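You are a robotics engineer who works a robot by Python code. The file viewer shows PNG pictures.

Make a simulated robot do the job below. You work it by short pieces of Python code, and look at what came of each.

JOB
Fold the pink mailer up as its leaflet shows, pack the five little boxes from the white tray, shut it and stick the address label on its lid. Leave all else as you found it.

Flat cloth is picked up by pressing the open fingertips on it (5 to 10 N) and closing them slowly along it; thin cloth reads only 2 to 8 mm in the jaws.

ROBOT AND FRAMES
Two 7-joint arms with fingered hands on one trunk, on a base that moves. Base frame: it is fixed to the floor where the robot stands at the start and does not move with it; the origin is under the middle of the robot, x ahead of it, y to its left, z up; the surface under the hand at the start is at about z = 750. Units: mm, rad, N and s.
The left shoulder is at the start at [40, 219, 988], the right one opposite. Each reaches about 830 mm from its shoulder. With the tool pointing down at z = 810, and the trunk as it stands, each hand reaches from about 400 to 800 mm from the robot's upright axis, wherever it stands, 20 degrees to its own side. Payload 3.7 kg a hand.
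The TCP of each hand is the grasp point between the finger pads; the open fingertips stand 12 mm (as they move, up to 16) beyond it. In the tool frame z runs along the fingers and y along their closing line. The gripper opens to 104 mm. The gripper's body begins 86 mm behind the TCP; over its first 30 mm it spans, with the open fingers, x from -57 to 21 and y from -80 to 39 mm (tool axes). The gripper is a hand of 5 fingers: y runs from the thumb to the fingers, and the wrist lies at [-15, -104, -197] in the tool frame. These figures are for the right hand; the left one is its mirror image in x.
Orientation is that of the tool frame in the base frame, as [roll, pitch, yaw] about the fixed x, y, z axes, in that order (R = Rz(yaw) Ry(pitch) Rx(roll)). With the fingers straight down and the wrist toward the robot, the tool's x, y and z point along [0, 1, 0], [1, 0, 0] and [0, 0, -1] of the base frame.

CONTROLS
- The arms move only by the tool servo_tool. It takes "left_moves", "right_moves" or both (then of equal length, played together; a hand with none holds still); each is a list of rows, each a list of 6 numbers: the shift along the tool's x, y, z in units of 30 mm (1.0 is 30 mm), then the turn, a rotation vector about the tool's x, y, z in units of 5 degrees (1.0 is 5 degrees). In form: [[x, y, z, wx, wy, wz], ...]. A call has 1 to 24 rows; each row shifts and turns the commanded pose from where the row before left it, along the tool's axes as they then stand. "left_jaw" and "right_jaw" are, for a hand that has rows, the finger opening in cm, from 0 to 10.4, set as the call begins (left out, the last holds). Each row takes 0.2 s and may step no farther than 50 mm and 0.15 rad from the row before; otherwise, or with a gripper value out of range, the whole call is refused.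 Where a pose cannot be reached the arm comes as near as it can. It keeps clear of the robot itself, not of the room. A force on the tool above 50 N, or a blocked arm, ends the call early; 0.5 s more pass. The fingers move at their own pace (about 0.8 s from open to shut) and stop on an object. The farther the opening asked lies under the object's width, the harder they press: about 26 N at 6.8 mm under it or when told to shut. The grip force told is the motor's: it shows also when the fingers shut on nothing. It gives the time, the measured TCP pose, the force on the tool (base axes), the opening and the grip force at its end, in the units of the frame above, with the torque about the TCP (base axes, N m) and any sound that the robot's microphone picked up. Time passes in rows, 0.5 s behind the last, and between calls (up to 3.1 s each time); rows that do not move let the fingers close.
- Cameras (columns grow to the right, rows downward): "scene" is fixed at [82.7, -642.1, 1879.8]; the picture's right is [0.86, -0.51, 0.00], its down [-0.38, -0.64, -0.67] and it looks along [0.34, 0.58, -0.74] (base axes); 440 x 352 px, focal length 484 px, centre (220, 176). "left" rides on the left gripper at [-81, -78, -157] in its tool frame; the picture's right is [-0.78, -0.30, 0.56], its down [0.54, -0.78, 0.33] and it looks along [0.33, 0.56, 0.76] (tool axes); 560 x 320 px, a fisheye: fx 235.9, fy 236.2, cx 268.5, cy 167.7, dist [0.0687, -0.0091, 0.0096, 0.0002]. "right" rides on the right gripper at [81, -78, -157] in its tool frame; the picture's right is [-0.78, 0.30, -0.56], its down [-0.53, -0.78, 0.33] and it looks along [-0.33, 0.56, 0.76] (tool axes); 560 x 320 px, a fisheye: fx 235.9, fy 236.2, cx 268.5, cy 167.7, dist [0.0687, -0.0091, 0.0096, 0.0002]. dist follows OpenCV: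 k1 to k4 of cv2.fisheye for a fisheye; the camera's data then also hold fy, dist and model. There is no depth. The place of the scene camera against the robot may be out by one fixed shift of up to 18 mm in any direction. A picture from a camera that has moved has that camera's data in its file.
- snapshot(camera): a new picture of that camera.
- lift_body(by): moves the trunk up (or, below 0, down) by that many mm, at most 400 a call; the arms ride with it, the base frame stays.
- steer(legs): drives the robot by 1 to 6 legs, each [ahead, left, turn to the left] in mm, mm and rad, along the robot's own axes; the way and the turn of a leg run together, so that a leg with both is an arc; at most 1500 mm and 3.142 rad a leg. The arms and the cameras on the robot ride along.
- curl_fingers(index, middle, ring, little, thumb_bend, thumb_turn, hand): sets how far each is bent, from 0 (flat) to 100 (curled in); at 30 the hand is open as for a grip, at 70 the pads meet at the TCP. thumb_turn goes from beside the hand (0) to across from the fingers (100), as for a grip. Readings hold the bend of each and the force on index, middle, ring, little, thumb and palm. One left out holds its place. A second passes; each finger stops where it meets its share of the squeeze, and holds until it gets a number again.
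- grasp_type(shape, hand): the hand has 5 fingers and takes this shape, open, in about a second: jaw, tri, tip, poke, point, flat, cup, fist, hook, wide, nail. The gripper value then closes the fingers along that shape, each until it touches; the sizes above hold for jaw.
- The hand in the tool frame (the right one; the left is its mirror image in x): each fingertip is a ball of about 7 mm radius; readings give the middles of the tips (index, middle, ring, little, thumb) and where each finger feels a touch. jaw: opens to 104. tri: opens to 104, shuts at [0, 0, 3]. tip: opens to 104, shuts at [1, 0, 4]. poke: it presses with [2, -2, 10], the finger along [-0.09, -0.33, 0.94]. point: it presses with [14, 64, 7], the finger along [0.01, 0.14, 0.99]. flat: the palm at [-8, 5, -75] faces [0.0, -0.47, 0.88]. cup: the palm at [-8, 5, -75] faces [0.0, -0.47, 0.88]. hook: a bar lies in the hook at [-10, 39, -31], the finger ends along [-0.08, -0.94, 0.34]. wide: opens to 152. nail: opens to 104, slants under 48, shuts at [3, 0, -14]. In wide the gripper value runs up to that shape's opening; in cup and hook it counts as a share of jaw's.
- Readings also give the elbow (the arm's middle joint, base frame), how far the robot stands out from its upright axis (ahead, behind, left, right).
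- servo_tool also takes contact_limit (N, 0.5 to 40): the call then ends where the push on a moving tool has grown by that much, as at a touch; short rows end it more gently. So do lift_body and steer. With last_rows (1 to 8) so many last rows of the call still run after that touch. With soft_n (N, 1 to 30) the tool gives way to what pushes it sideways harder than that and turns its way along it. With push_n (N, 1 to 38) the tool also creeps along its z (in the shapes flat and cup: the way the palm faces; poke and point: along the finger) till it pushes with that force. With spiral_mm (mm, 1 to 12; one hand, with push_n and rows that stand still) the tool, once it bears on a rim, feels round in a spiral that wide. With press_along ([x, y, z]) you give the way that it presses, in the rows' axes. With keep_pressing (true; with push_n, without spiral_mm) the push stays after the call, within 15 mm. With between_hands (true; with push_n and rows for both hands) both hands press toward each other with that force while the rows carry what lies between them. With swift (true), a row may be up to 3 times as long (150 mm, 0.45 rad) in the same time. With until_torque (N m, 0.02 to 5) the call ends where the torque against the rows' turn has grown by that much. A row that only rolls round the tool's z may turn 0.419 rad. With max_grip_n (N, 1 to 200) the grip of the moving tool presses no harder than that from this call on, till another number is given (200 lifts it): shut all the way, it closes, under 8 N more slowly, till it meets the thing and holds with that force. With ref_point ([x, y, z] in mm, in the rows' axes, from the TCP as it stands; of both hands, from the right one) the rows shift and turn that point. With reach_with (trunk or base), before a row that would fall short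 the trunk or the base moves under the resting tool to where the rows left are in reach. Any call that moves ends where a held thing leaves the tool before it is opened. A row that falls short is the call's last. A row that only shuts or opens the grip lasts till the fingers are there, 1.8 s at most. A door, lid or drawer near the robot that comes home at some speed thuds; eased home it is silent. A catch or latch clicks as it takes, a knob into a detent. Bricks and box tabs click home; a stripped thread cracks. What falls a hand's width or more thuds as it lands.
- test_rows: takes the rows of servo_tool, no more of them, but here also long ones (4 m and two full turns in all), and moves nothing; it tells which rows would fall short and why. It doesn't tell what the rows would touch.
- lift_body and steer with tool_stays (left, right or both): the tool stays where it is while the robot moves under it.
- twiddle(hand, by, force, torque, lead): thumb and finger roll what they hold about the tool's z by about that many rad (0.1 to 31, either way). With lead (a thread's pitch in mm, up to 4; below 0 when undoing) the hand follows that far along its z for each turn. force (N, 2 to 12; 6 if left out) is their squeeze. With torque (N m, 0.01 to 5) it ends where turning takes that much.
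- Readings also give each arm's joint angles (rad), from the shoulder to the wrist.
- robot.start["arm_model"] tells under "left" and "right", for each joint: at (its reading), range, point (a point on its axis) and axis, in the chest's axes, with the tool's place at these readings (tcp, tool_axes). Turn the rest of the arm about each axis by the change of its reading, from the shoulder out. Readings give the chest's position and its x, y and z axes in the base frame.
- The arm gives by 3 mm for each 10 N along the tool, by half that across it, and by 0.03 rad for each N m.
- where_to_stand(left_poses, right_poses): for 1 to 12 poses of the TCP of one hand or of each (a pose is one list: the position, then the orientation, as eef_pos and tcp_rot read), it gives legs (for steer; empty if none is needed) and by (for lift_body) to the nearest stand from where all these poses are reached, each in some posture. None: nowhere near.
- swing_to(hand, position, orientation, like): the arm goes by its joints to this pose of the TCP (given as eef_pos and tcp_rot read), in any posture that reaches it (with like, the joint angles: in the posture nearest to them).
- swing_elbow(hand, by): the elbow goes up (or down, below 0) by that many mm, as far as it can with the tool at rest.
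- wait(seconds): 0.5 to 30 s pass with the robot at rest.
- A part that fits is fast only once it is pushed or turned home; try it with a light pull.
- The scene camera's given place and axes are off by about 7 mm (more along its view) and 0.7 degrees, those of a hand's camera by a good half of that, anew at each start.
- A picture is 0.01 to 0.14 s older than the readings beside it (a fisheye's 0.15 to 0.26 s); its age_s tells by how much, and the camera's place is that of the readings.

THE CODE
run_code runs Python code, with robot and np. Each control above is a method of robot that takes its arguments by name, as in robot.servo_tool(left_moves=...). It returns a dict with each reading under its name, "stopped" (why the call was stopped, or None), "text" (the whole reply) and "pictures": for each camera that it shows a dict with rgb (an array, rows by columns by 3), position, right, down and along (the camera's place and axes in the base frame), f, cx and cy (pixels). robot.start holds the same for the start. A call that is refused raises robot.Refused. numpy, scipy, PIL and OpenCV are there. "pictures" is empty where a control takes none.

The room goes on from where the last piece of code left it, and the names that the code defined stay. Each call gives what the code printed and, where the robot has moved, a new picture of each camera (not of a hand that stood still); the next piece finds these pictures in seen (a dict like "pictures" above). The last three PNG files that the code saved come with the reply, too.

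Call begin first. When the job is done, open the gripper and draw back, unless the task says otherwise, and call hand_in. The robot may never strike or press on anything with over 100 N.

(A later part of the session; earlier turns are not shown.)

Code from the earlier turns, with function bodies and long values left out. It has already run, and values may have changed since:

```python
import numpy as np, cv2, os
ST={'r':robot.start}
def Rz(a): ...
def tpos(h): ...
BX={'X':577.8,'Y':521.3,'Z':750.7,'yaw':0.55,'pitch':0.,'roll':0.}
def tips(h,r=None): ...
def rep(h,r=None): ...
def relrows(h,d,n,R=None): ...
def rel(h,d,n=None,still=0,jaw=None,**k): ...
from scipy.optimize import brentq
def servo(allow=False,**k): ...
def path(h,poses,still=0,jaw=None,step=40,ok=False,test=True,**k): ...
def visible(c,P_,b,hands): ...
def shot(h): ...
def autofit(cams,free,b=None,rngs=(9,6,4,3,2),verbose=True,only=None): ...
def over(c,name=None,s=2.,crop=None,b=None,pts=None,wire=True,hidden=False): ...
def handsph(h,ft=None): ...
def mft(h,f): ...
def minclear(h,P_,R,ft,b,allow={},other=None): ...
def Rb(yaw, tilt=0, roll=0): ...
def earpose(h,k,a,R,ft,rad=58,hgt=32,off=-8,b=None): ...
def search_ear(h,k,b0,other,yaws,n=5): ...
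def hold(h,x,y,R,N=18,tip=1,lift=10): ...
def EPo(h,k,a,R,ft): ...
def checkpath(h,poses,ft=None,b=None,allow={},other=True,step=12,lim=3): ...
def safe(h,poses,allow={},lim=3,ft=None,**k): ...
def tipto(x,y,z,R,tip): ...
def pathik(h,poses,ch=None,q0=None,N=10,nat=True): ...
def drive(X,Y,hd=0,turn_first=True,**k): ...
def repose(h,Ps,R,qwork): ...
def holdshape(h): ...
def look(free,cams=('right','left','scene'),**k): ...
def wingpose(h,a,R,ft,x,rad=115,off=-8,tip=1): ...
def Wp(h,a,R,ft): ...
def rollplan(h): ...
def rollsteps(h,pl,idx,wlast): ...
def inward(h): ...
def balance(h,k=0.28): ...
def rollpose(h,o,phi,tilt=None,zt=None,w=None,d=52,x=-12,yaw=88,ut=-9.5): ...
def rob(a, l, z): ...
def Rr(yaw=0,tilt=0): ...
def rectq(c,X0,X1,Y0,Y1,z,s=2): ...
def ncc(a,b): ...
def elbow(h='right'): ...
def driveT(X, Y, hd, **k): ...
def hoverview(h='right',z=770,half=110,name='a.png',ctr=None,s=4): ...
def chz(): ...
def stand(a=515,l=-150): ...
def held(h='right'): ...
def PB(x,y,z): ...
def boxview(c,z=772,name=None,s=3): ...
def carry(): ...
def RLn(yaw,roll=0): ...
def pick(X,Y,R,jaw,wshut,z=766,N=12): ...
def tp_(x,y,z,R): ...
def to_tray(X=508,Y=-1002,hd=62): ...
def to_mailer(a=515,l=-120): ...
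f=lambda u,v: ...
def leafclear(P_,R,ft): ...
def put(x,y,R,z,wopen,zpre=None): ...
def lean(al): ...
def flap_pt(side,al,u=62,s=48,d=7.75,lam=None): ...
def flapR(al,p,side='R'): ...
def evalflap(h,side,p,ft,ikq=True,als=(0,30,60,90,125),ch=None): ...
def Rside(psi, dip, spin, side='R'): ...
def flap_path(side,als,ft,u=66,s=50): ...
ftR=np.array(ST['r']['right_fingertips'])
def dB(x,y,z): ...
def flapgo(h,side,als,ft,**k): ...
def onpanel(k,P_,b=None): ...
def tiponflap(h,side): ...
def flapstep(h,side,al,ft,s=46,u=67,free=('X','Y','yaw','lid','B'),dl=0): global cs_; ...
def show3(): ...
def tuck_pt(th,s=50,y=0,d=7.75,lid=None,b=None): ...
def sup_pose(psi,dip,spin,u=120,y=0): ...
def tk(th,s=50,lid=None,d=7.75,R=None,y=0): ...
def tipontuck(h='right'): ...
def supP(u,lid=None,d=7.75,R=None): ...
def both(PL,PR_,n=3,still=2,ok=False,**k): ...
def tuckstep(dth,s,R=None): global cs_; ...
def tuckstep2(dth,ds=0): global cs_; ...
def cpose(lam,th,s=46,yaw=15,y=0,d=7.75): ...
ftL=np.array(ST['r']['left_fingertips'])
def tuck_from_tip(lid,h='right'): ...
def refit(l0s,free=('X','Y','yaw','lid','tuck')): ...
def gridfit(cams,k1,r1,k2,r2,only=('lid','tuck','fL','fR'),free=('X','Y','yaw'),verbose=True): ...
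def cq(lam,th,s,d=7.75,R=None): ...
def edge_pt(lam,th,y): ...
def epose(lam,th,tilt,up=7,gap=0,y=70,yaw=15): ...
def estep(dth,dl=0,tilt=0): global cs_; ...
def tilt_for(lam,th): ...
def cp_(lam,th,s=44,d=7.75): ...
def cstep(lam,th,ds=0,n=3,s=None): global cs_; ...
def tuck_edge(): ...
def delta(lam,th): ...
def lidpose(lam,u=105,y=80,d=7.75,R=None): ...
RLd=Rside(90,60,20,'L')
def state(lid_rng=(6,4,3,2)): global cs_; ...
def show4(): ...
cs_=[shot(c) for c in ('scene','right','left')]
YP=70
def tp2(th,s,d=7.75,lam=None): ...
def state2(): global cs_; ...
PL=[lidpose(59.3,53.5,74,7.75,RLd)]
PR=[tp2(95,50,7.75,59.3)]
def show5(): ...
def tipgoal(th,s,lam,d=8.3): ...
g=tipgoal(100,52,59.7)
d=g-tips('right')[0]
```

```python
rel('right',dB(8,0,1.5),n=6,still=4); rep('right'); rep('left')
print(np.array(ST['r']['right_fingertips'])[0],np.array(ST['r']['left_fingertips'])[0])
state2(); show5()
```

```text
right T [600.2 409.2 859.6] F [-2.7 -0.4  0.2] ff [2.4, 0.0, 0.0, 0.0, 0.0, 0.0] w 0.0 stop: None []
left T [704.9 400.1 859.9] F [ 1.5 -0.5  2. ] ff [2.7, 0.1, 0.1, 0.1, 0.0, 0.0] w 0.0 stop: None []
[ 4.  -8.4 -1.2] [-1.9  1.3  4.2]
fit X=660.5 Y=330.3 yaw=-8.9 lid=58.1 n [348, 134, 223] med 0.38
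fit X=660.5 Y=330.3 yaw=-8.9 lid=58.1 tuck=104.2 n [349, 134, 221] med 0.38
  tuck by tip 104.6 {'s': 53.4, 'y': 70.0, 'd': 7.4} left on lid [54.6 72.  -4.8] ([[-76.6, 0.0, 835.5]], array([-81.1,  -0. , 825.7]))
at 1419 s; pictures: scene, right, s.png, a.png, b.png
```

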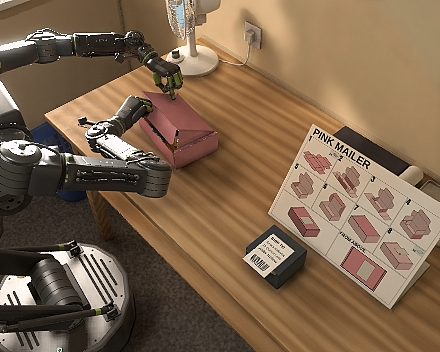

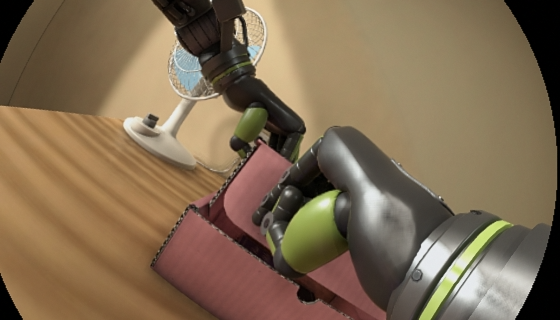

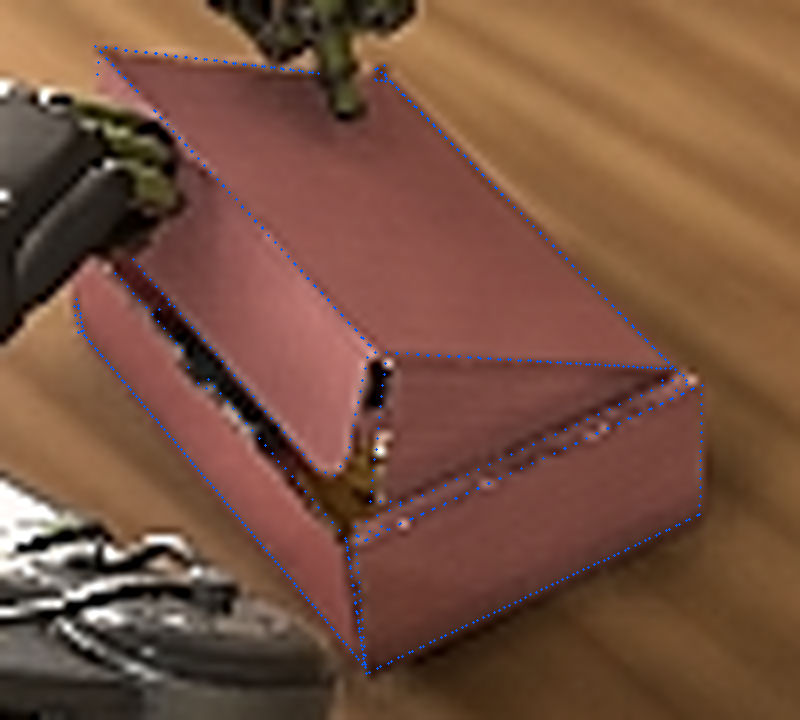

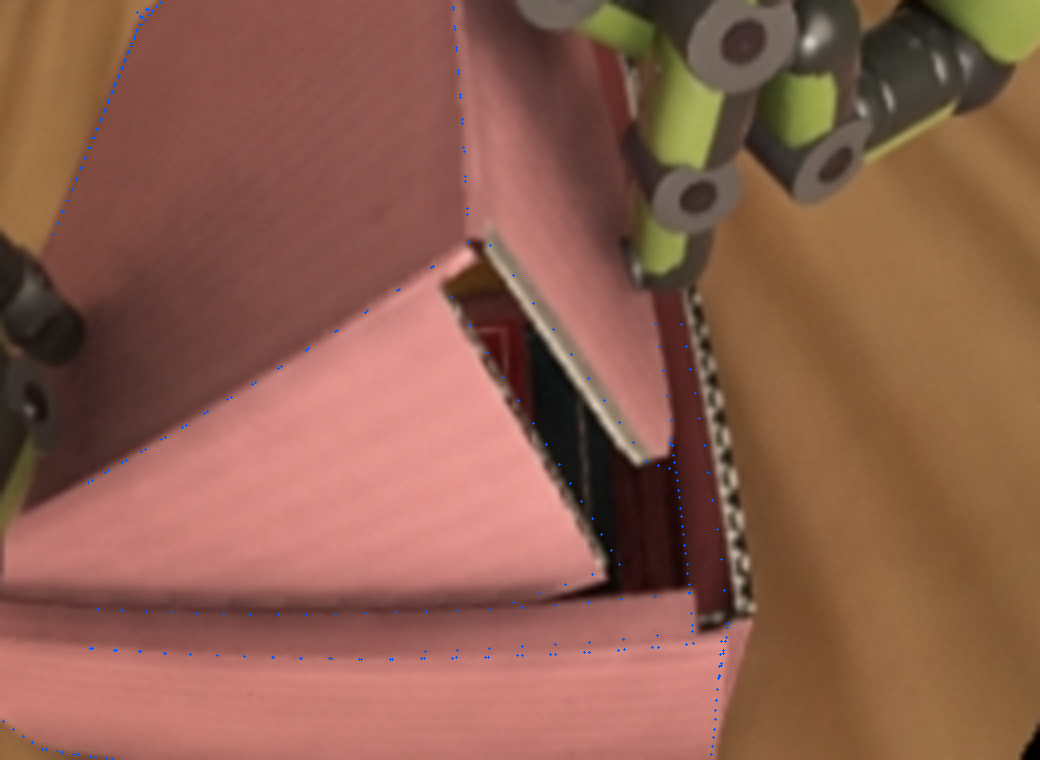

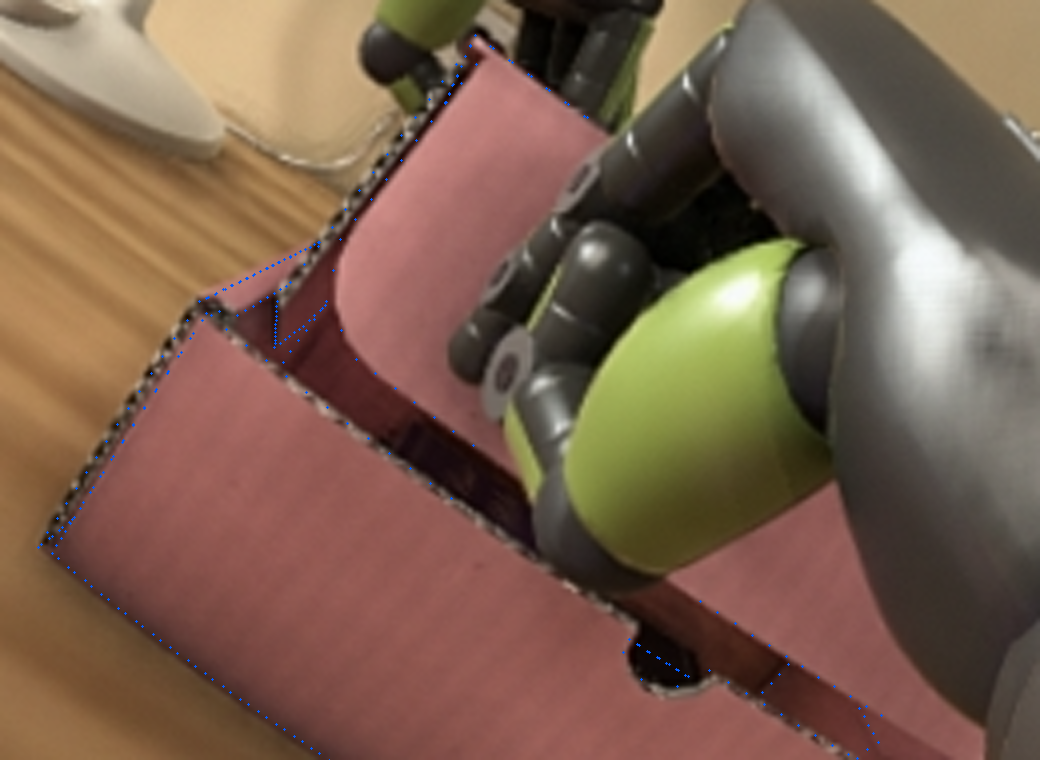

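```python
def edge_xz(lam,th): return Rz(-BX['yaw'])@(edge_pt(lam,th,0)-PB(0,0,0))
def th_for(lam,x): return brentq(lambda th:edge_xz(lam,th)[0]-x,60,130)
for lam in (58,60,62,64,66,68,70):
    th=th_for(lam,-75.5); g=tipgoal(th,48,lam,7.5)
    print(lam,round(th,1),np.round(edge_xz(lam,th),1),np.round(Rz(-BX['yaw'])@(g-PB(0,0,0)),1))
def bothrel(dL,dR,n=6,still=4,**k):
    r=servo(left_moves=relrows('left',dL,n)+[[0]*6]*still,right_moves=relrows('right',dR,n)+[[0]*6]*still,**k); rep('left'); rep('right'); return r
lam0=BX['lid']; lam=62.5; th=th_for(lam,-75.5)
dL=lidpose(lam+0.5,54.6,72,7,RLd)[0]-lidpose(lam0,54.6,72,7,RLd)[0]
dR=tipgoal(th,50,lam,7.5)-tips('right')[0]
print(dL,dR)
bothrel(dL,dR); state2(); show5()
```

```text
58 105.1 [-75.5   0.  835.4] [-76.9  70.  859.1]
60 105.4 [-75.5   0.  830. ] [-77.8  70.  853.6]
62 105.4 [-75.5   0.  824.7] [-78.7  70.  848.2]
64 105.3 [-75.5   0.  819.4] [-79.4  70.  842.8]
66 105.0 [-75.5   0.  814.1] [-80.2  70.  837.4]
68 104.6 [-75.5   0.  808.9] [-80.8  70.  832. ]
70 104.1 [-75.5  -0.  803.6] [-81.4  70.  826.6]
[-2.7  0.4 -3.9] [-0.1  0.  -9. ]
left T [702.5 401.4 857.6] F [2.5 0.  4.2] ff [5.0, 0.0, 0.1, 0.0, 0.1, 0.0] w 0.0 stop: None []
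right T [598.7 410.1 851.4] F [-3.4  1.  -0.2] ff [2.0, 1.5, 0.0, 0.1, 0.0, 0.0] w 0.0 stop: None []
fit X=661.4 Y=329.9 yaw=-9.2 lid=61.6 n [338, 128, 228] med 0.37
fit X=661.5 Y=329.9 yaw=-9.2 lid=61.6 tuck=106.7 n [334, 124, 225] med 0.36
  tuck by tip 104.9 {'s': 51.3, 'y': 71.2, 'd': 9.4} left on lid [56.8 72.1 -5.3] ([[-73.9, -0.0, 825.4]], array([-81.1,   0. , 825.7]))
at 1422 s; pictures: scene, right, left, s.png, a.png, b.png
```

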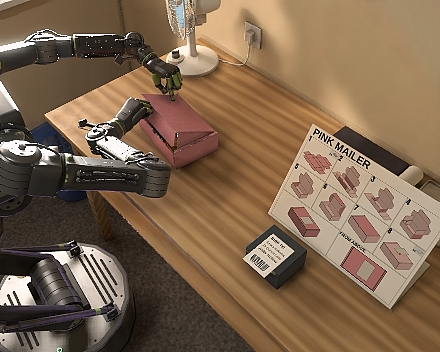

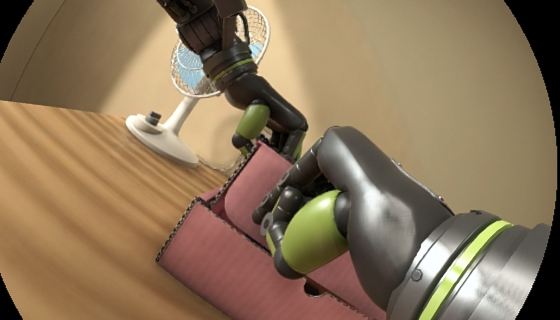

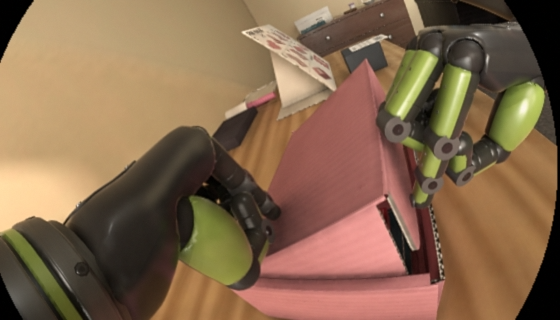

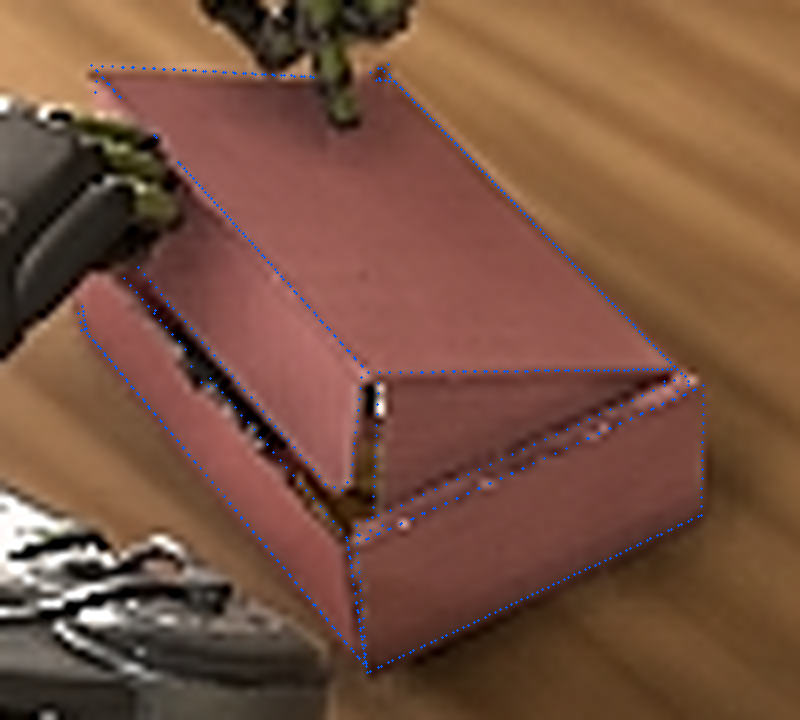

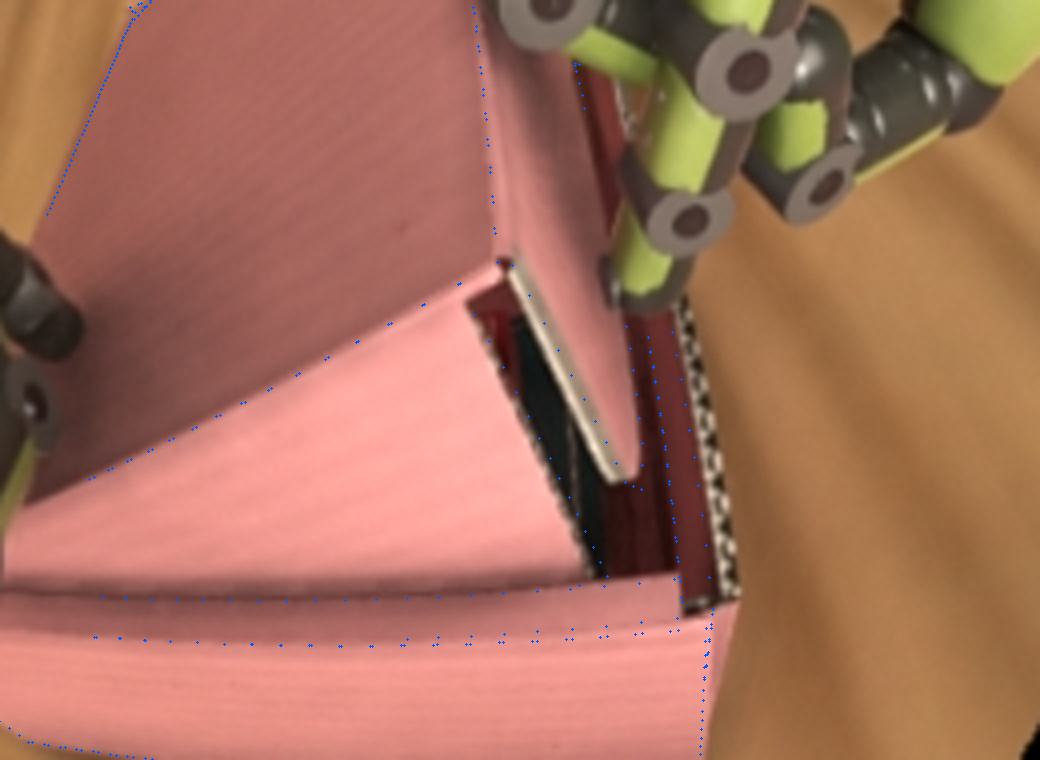

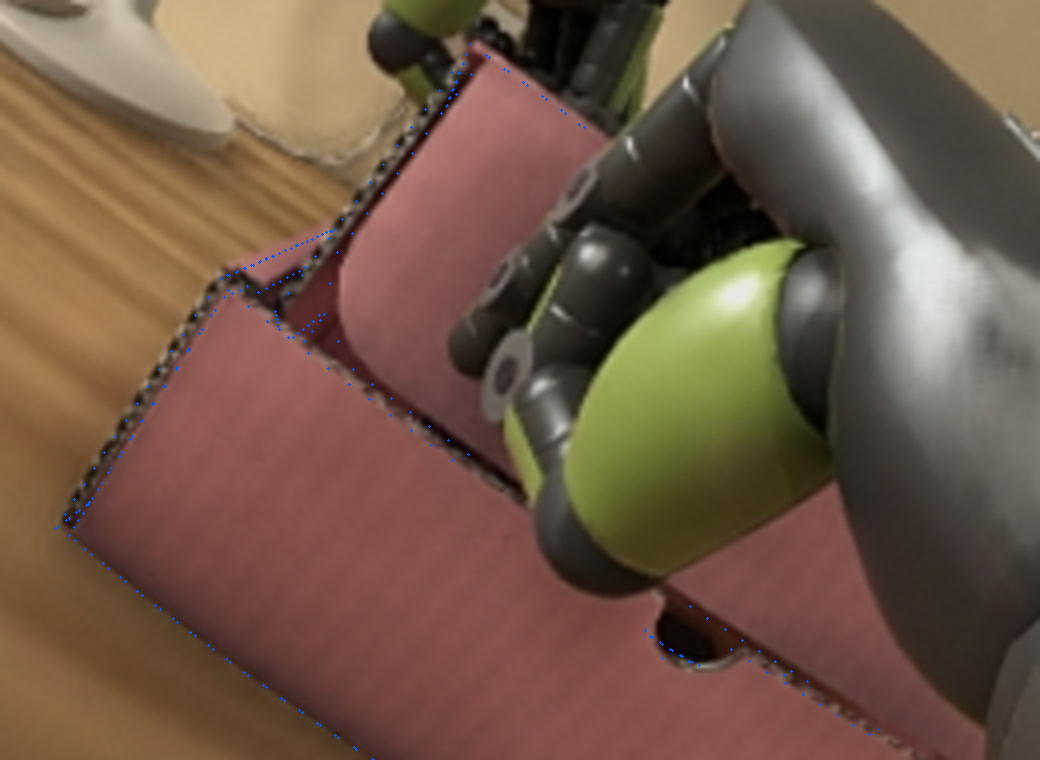

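```python
lam0=BX['lid']; lam=66.5
dL=lidpose(lam+0.5,56.8,72,7,RLd)[0]-lidpose(lam0,56.8,72,7,RLd)[0]
dR=dB(-4,0,-9)
print(dL,dR)
bothrel(dL,dR); state2(); show5()
```

```text
[-2.7  0.4 -4.6] [-3.9  0.6 -9. ]
left T [701.9 402.8 853.5] F [ 2.9 -0.7  4.1] ff [4.7, 0.0, 0.0, 0.0, 0.0, 0.0] w 0.0 stop: None []
right T [595.3 410.3 842. ] F [-2.8  0.4 -0.4] ff [1.6, 0.3, 0.9, 0.0, 0.1, 0.1] w 0.0 stop: None []
fit X=659.7 Y=330.0 yaw=-9.0 lid=66.2 n [312, 101, 213] med 0.33
fit X=659.9 Y=330.0 yaw=-9.0 lid=66.3 tuck=102.9 n [305, 101, 218] med 0.33
  tuck by tip 103.9 {'s': 48.7, 'y': 71.2, 'd': 6.9} left on lid [53.8 73.6 -6.4] ([[-78.1, 0.0, 813.8]], array([-81.1,   0. , 825.7]))
at 1424 s; pictures: scene, right, left, s.png, a.png, b.png
```

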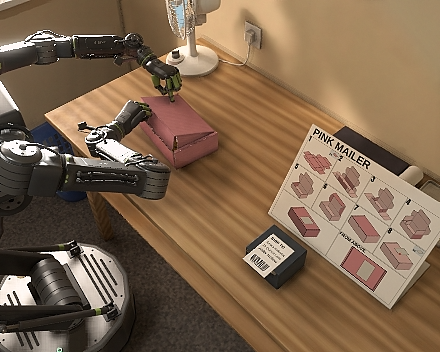

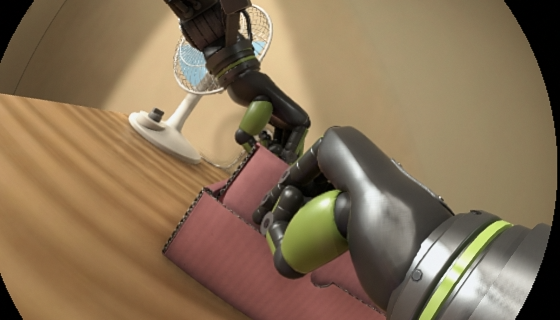

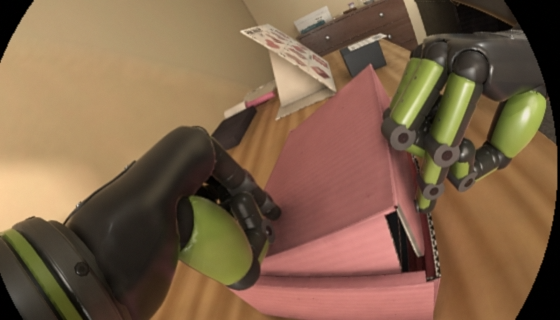

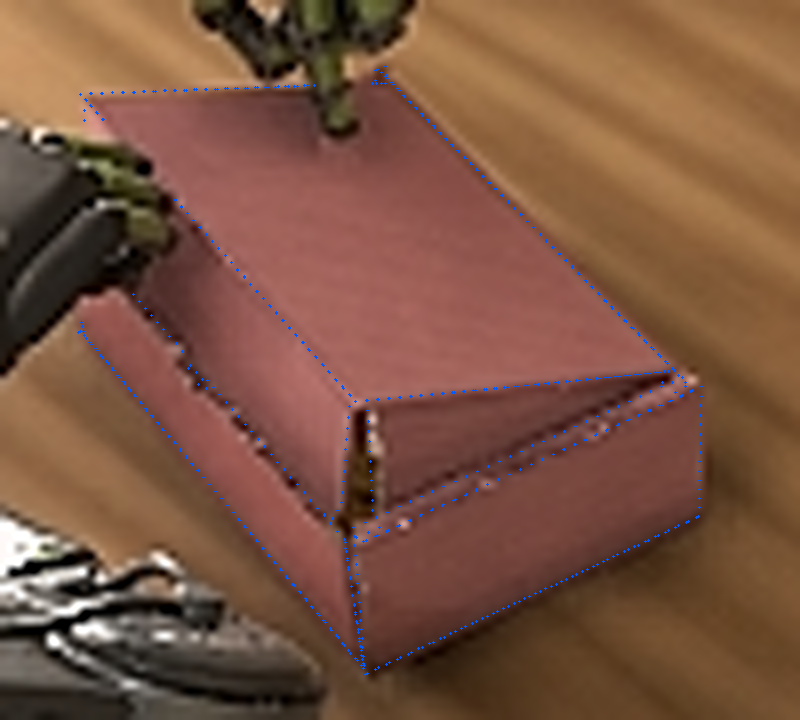

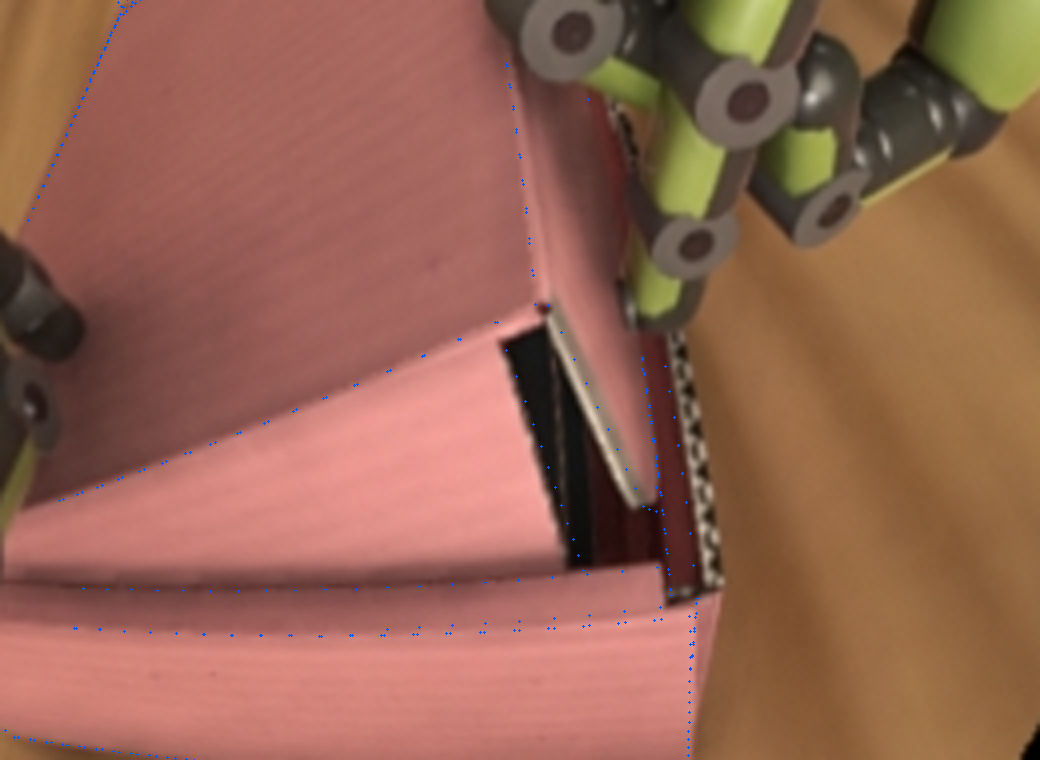

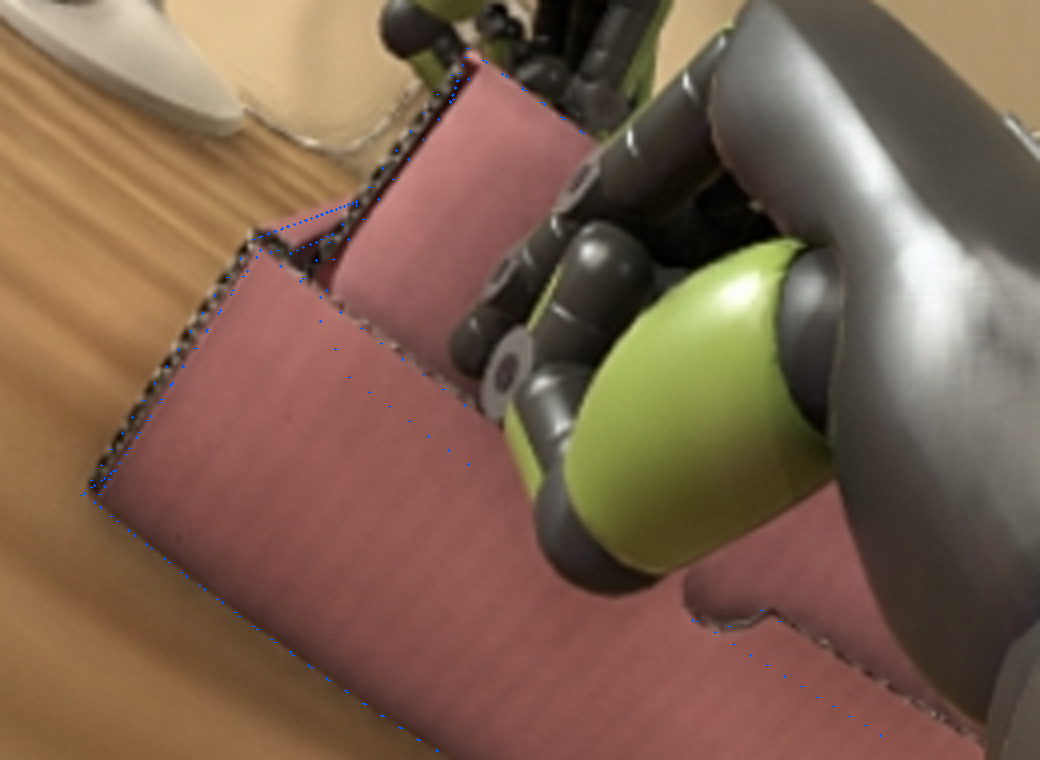

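```python
def dlid(l0,l1,u): return lidpose(l1,u,73,7,RLd)[0]-lidpose(l0,u,73,7,RLd)[0]
lam0=BX['lid']
bothrel(dlid(lam0,70,54),dB(-5,0,0),n=5,still=0)
bothrel(dlid(70,73,54),dB(-25,0,6),n=6,still=4)
def state3(free=('X','Y','yaw','lid')):
    global cs_
    cs_=[shot(c) for c in ('scene','right','left')]
    autofit(cs_,list(free),rngs=(9,7,5,3,2)); 
    try: BX['tuck']=th_for(BX['lid'],-79)
    except Exception as e: pass
    print('left on lid',np.round(onpanel('lid',tips('left')[0])-[154.2,0,0],1),tuck_edge())
BX['lid']=72; state3(); show5()
```

```text
left T [697.6 401.6 849.2] F [ 1.1 -0.1  3.7] ff [3.7, 0.0, 0.1, 0.0, 0.0, 0.0] w 0.0 stop: None []
right T [591.  411.3 843.7] F [ 0.2 -0.7  0.9] ff [0.0, 0.0, 0.1, 0.0, 0.0, 0.0] w 0.0 stop: None []
left T [698.1 401.  847.3] F [ 0.9 -0.7  3.8] ff [3.9, 0.0, 0.0, 0.0, 0.0, 0.0] w 0.0 stop: None []
right T [566.9 414.4 847.3] F [-0.1  0.2 -0.2] ff [0.1, 0.0, 0.0, 0.1, 0.0, 0.1] w 0.0 stop: None []
fit X=658.6 Y=331.2 yaw=-9.0 lid=73.1 n [290, 109, 307] med 0.41
left on lid [52.9 70.2 -6.3] ([[-79.0, 0.0, 795.6]], array([-81.1,   0. , 825.7]))
at 1428 s; pictures: scene, right, left, s.png, a.png, b.png
```

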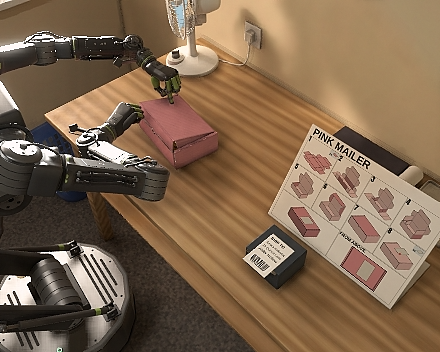

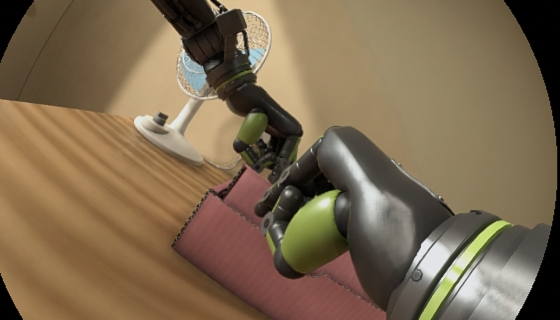

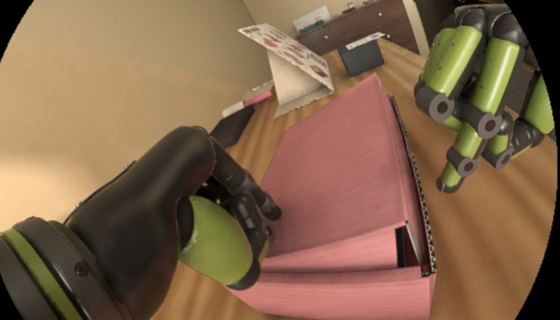

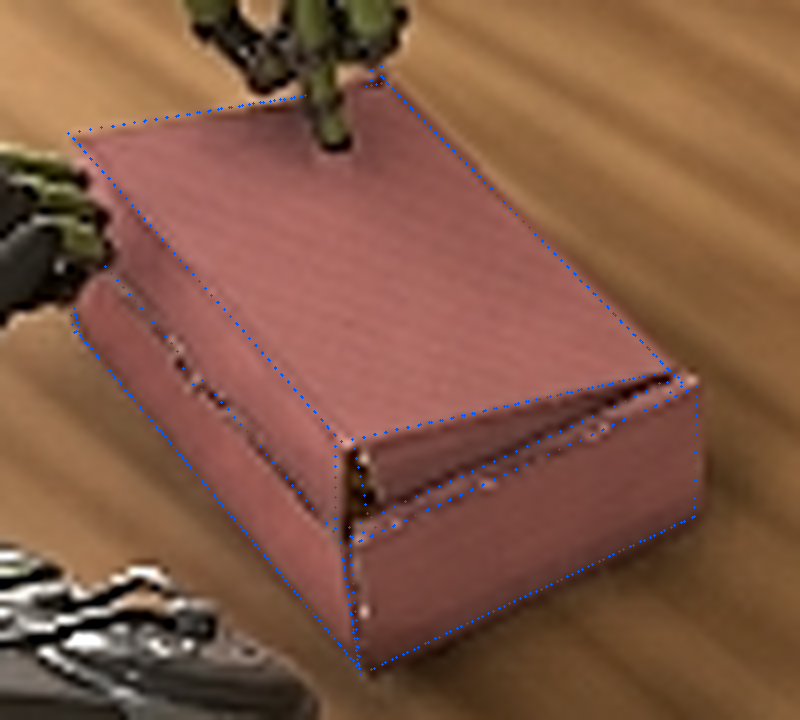

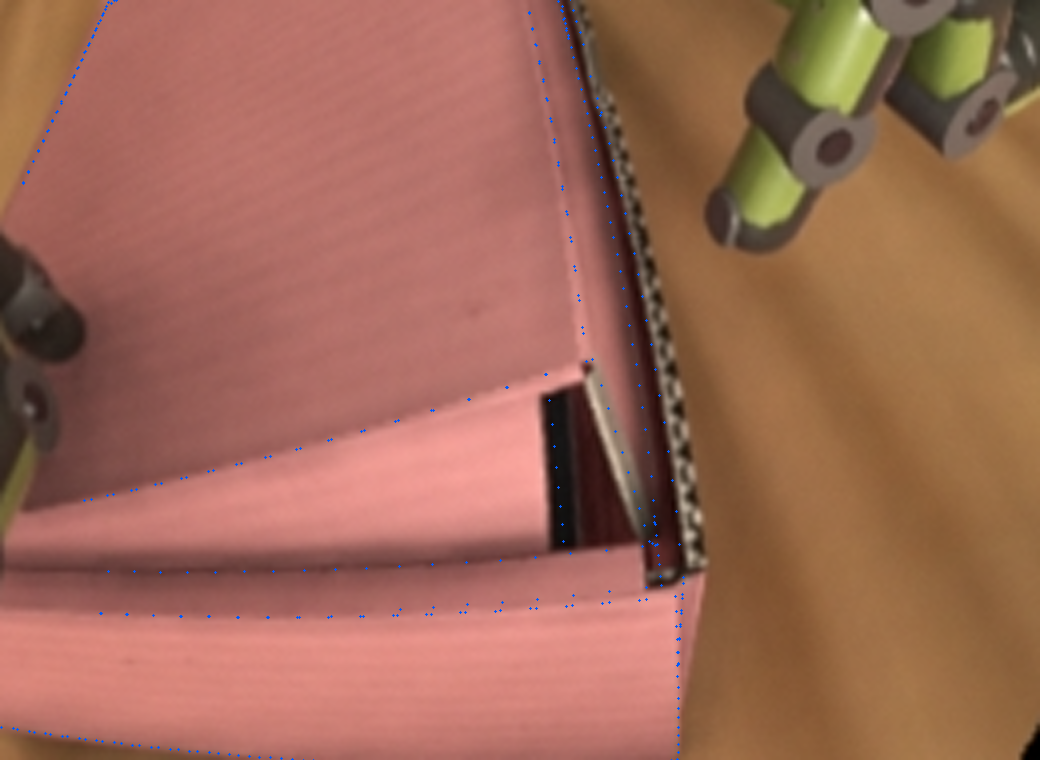

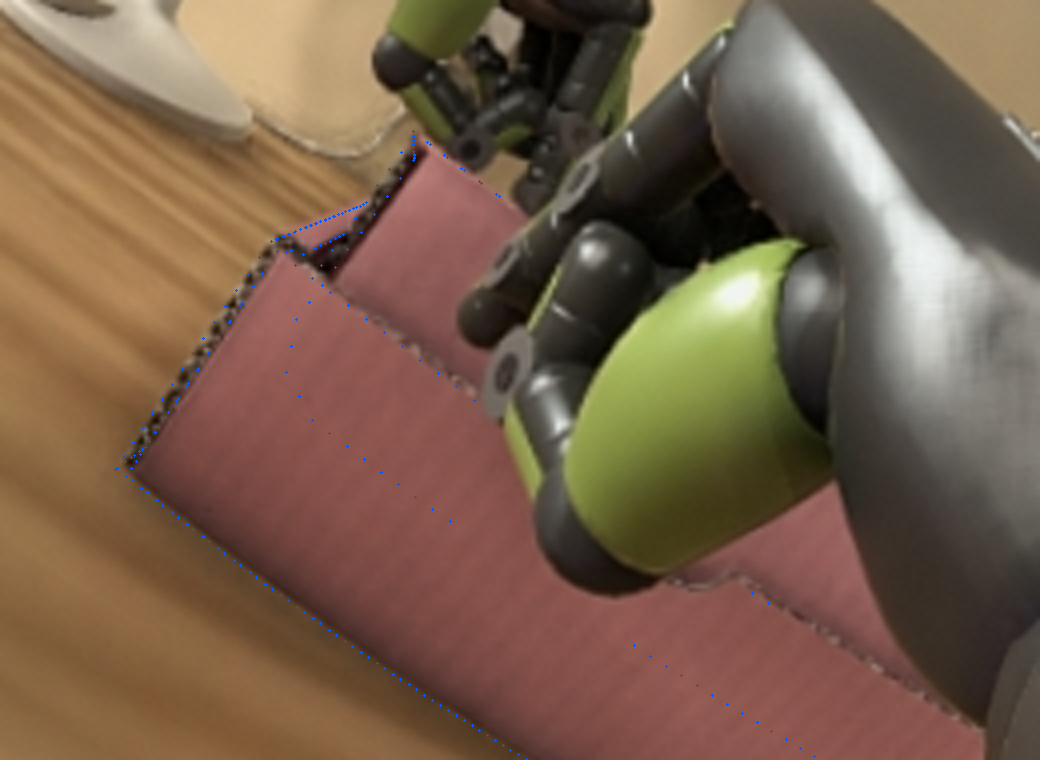

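```python
rel('right',dB(-30,0,30),n=3)
path('left',[lidpose(77,85,72,6.3,RLd),lidpose(81,120,70,6.5,RLd)],step=4,still=4,contact_limit=6,ok=True); rep('left')
BX['lid']=80; state3(); show5()
```

```text
left T [627.3 410.8 845.2] F [ 0.4 -0.1  1.1] ff [1.4, 0.0, 0.0, 0.0, 0.1, 0.0] w 0.0 stop: None []
fit X=654.3 Y=333.1 yaw=-7.0 lid=81.9 n [333, 173, 259] med 0.38
left on lid [115.3  68.9  -5.1] ([[-79.0, -0.0, 772.1]], array([-81.1,   0. , 825.7]))
at 1434 s; pictures: scene, right, left, s.png, a.png, b.png
```

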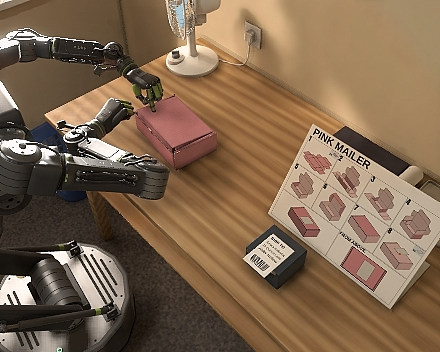

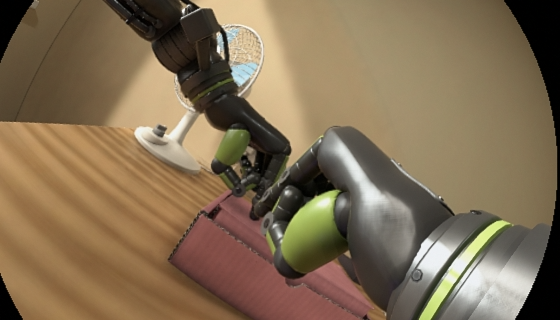

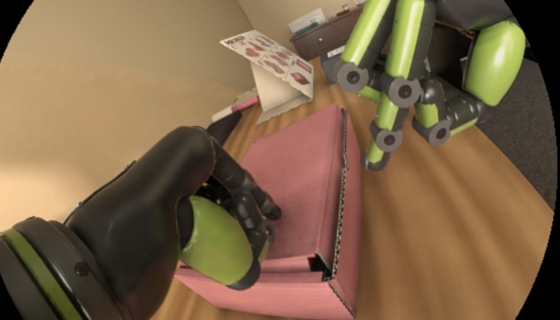

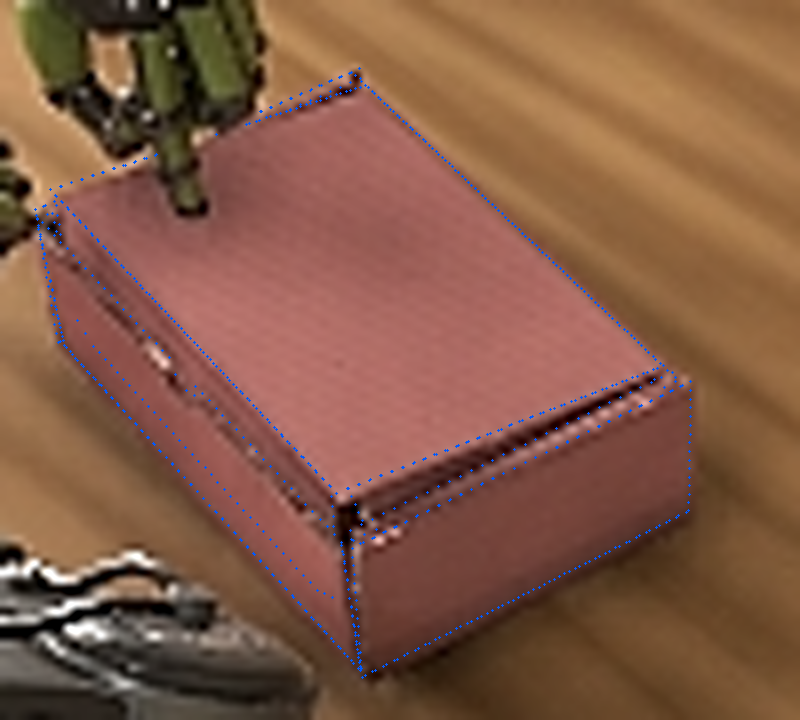

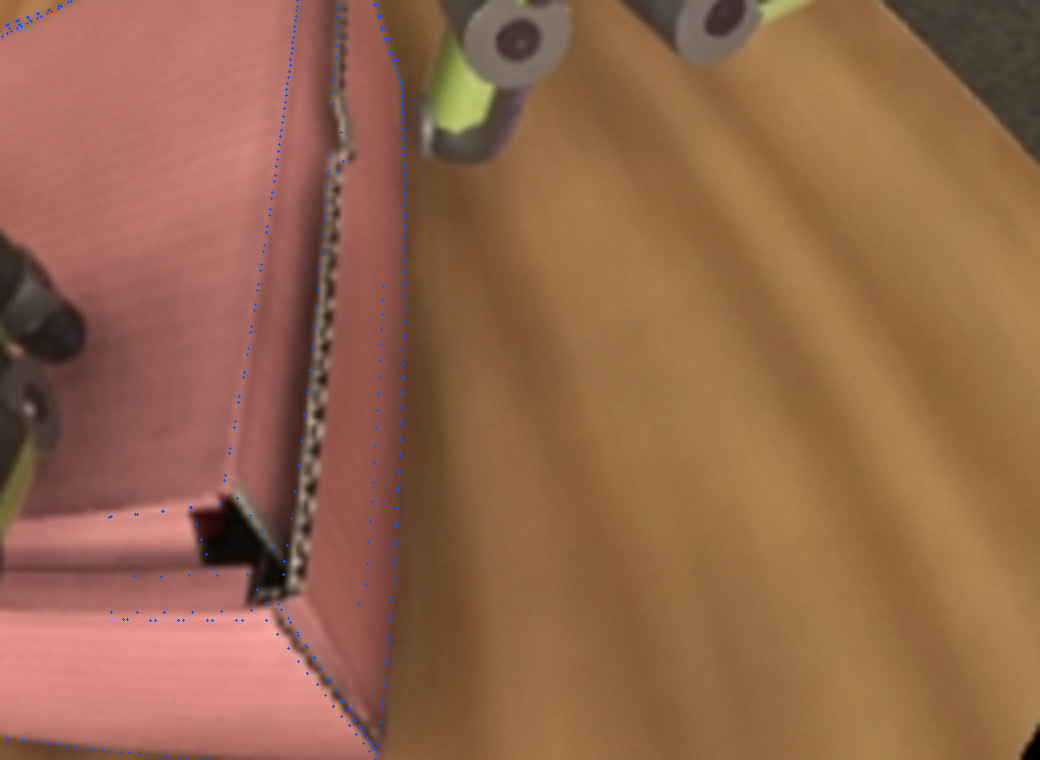

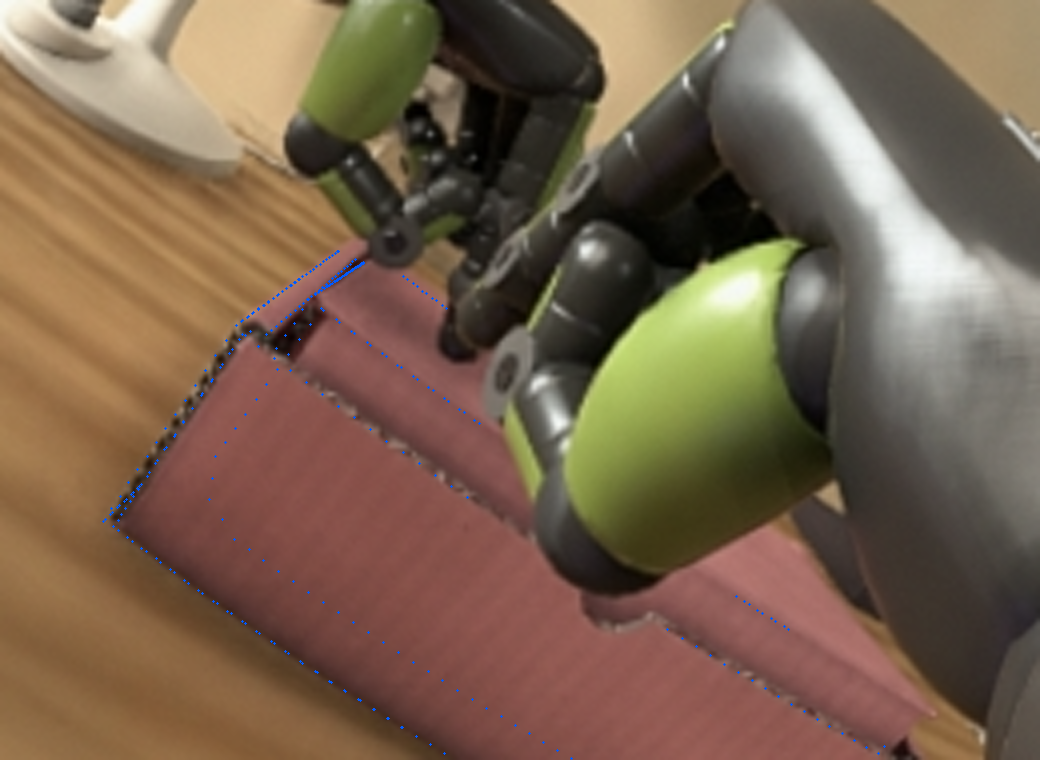

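```python
r=rel('left',dB(-2,0,-19),n=12,still=4,contact_limit=6); rep('left'); print(r['text'][:600]); print(tips('left')[0])
BX['lid']=88; state3(); show5()
```

```text
left T [627.1 410.6 832.2] F [ 0.5 -0.9  2.6] ff [2.2, 0.1, 0.0, 0.0, 0.0, 0.0] w 0.0 stop: stopped in row 13 (left hand): the force on the tool changed by as much as was asked; the commanded pose now lies on the row's line, as far along as the tool got []
time: 1437.2
left_eef_pos: [523.4, 536.6, 832.2]
left_tcp_rot: [2.638, 0.172, 0.41]
left_contact_force: [0.7, -0.8, 2.6]
left_wrist_torque: [-0.01, 0.0, -0.01]
left_width: 0.0
left_finger_force: 0.0
left_shape: poke
left_bend: [69.0, 93.0, 95.0, 96.0, 100.0, 100.0]
left_finger forces: [2.2, 0.1, 0.0, 0.0, 0.0, 0.0]
left_fingertips: [[-2.1, 2.8, 4.1], [9.1, -3.9, -46.5], [24.5, -7.7, -55.9], [36.4, -9.2, -60.9], [-5.5, -2.4, -40.9]]
left_touch: [[-1.0, 0.1, 8.4], -, -, -, -]
left_joint angles: [0.981, 0.777, -1.216, 1.438, -0.88, 0.731, 2.042]
left_elbow: [227.2, 851.9, 996.9]
right_eef_pos: [4
[625.6 405.8 830.4]
fit X=654.1 Y=331.8 yaw=-6.9 lid=88.7 n [370, 151, 294] med 0.37
left on lid [114.   70.   -5.7] ([[-79.0, 0.0, 753.8]], array([-81.1,   0. , 825.7]))
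at 1437 s; pictures: scene, left, s.png, a.png, b.png
```

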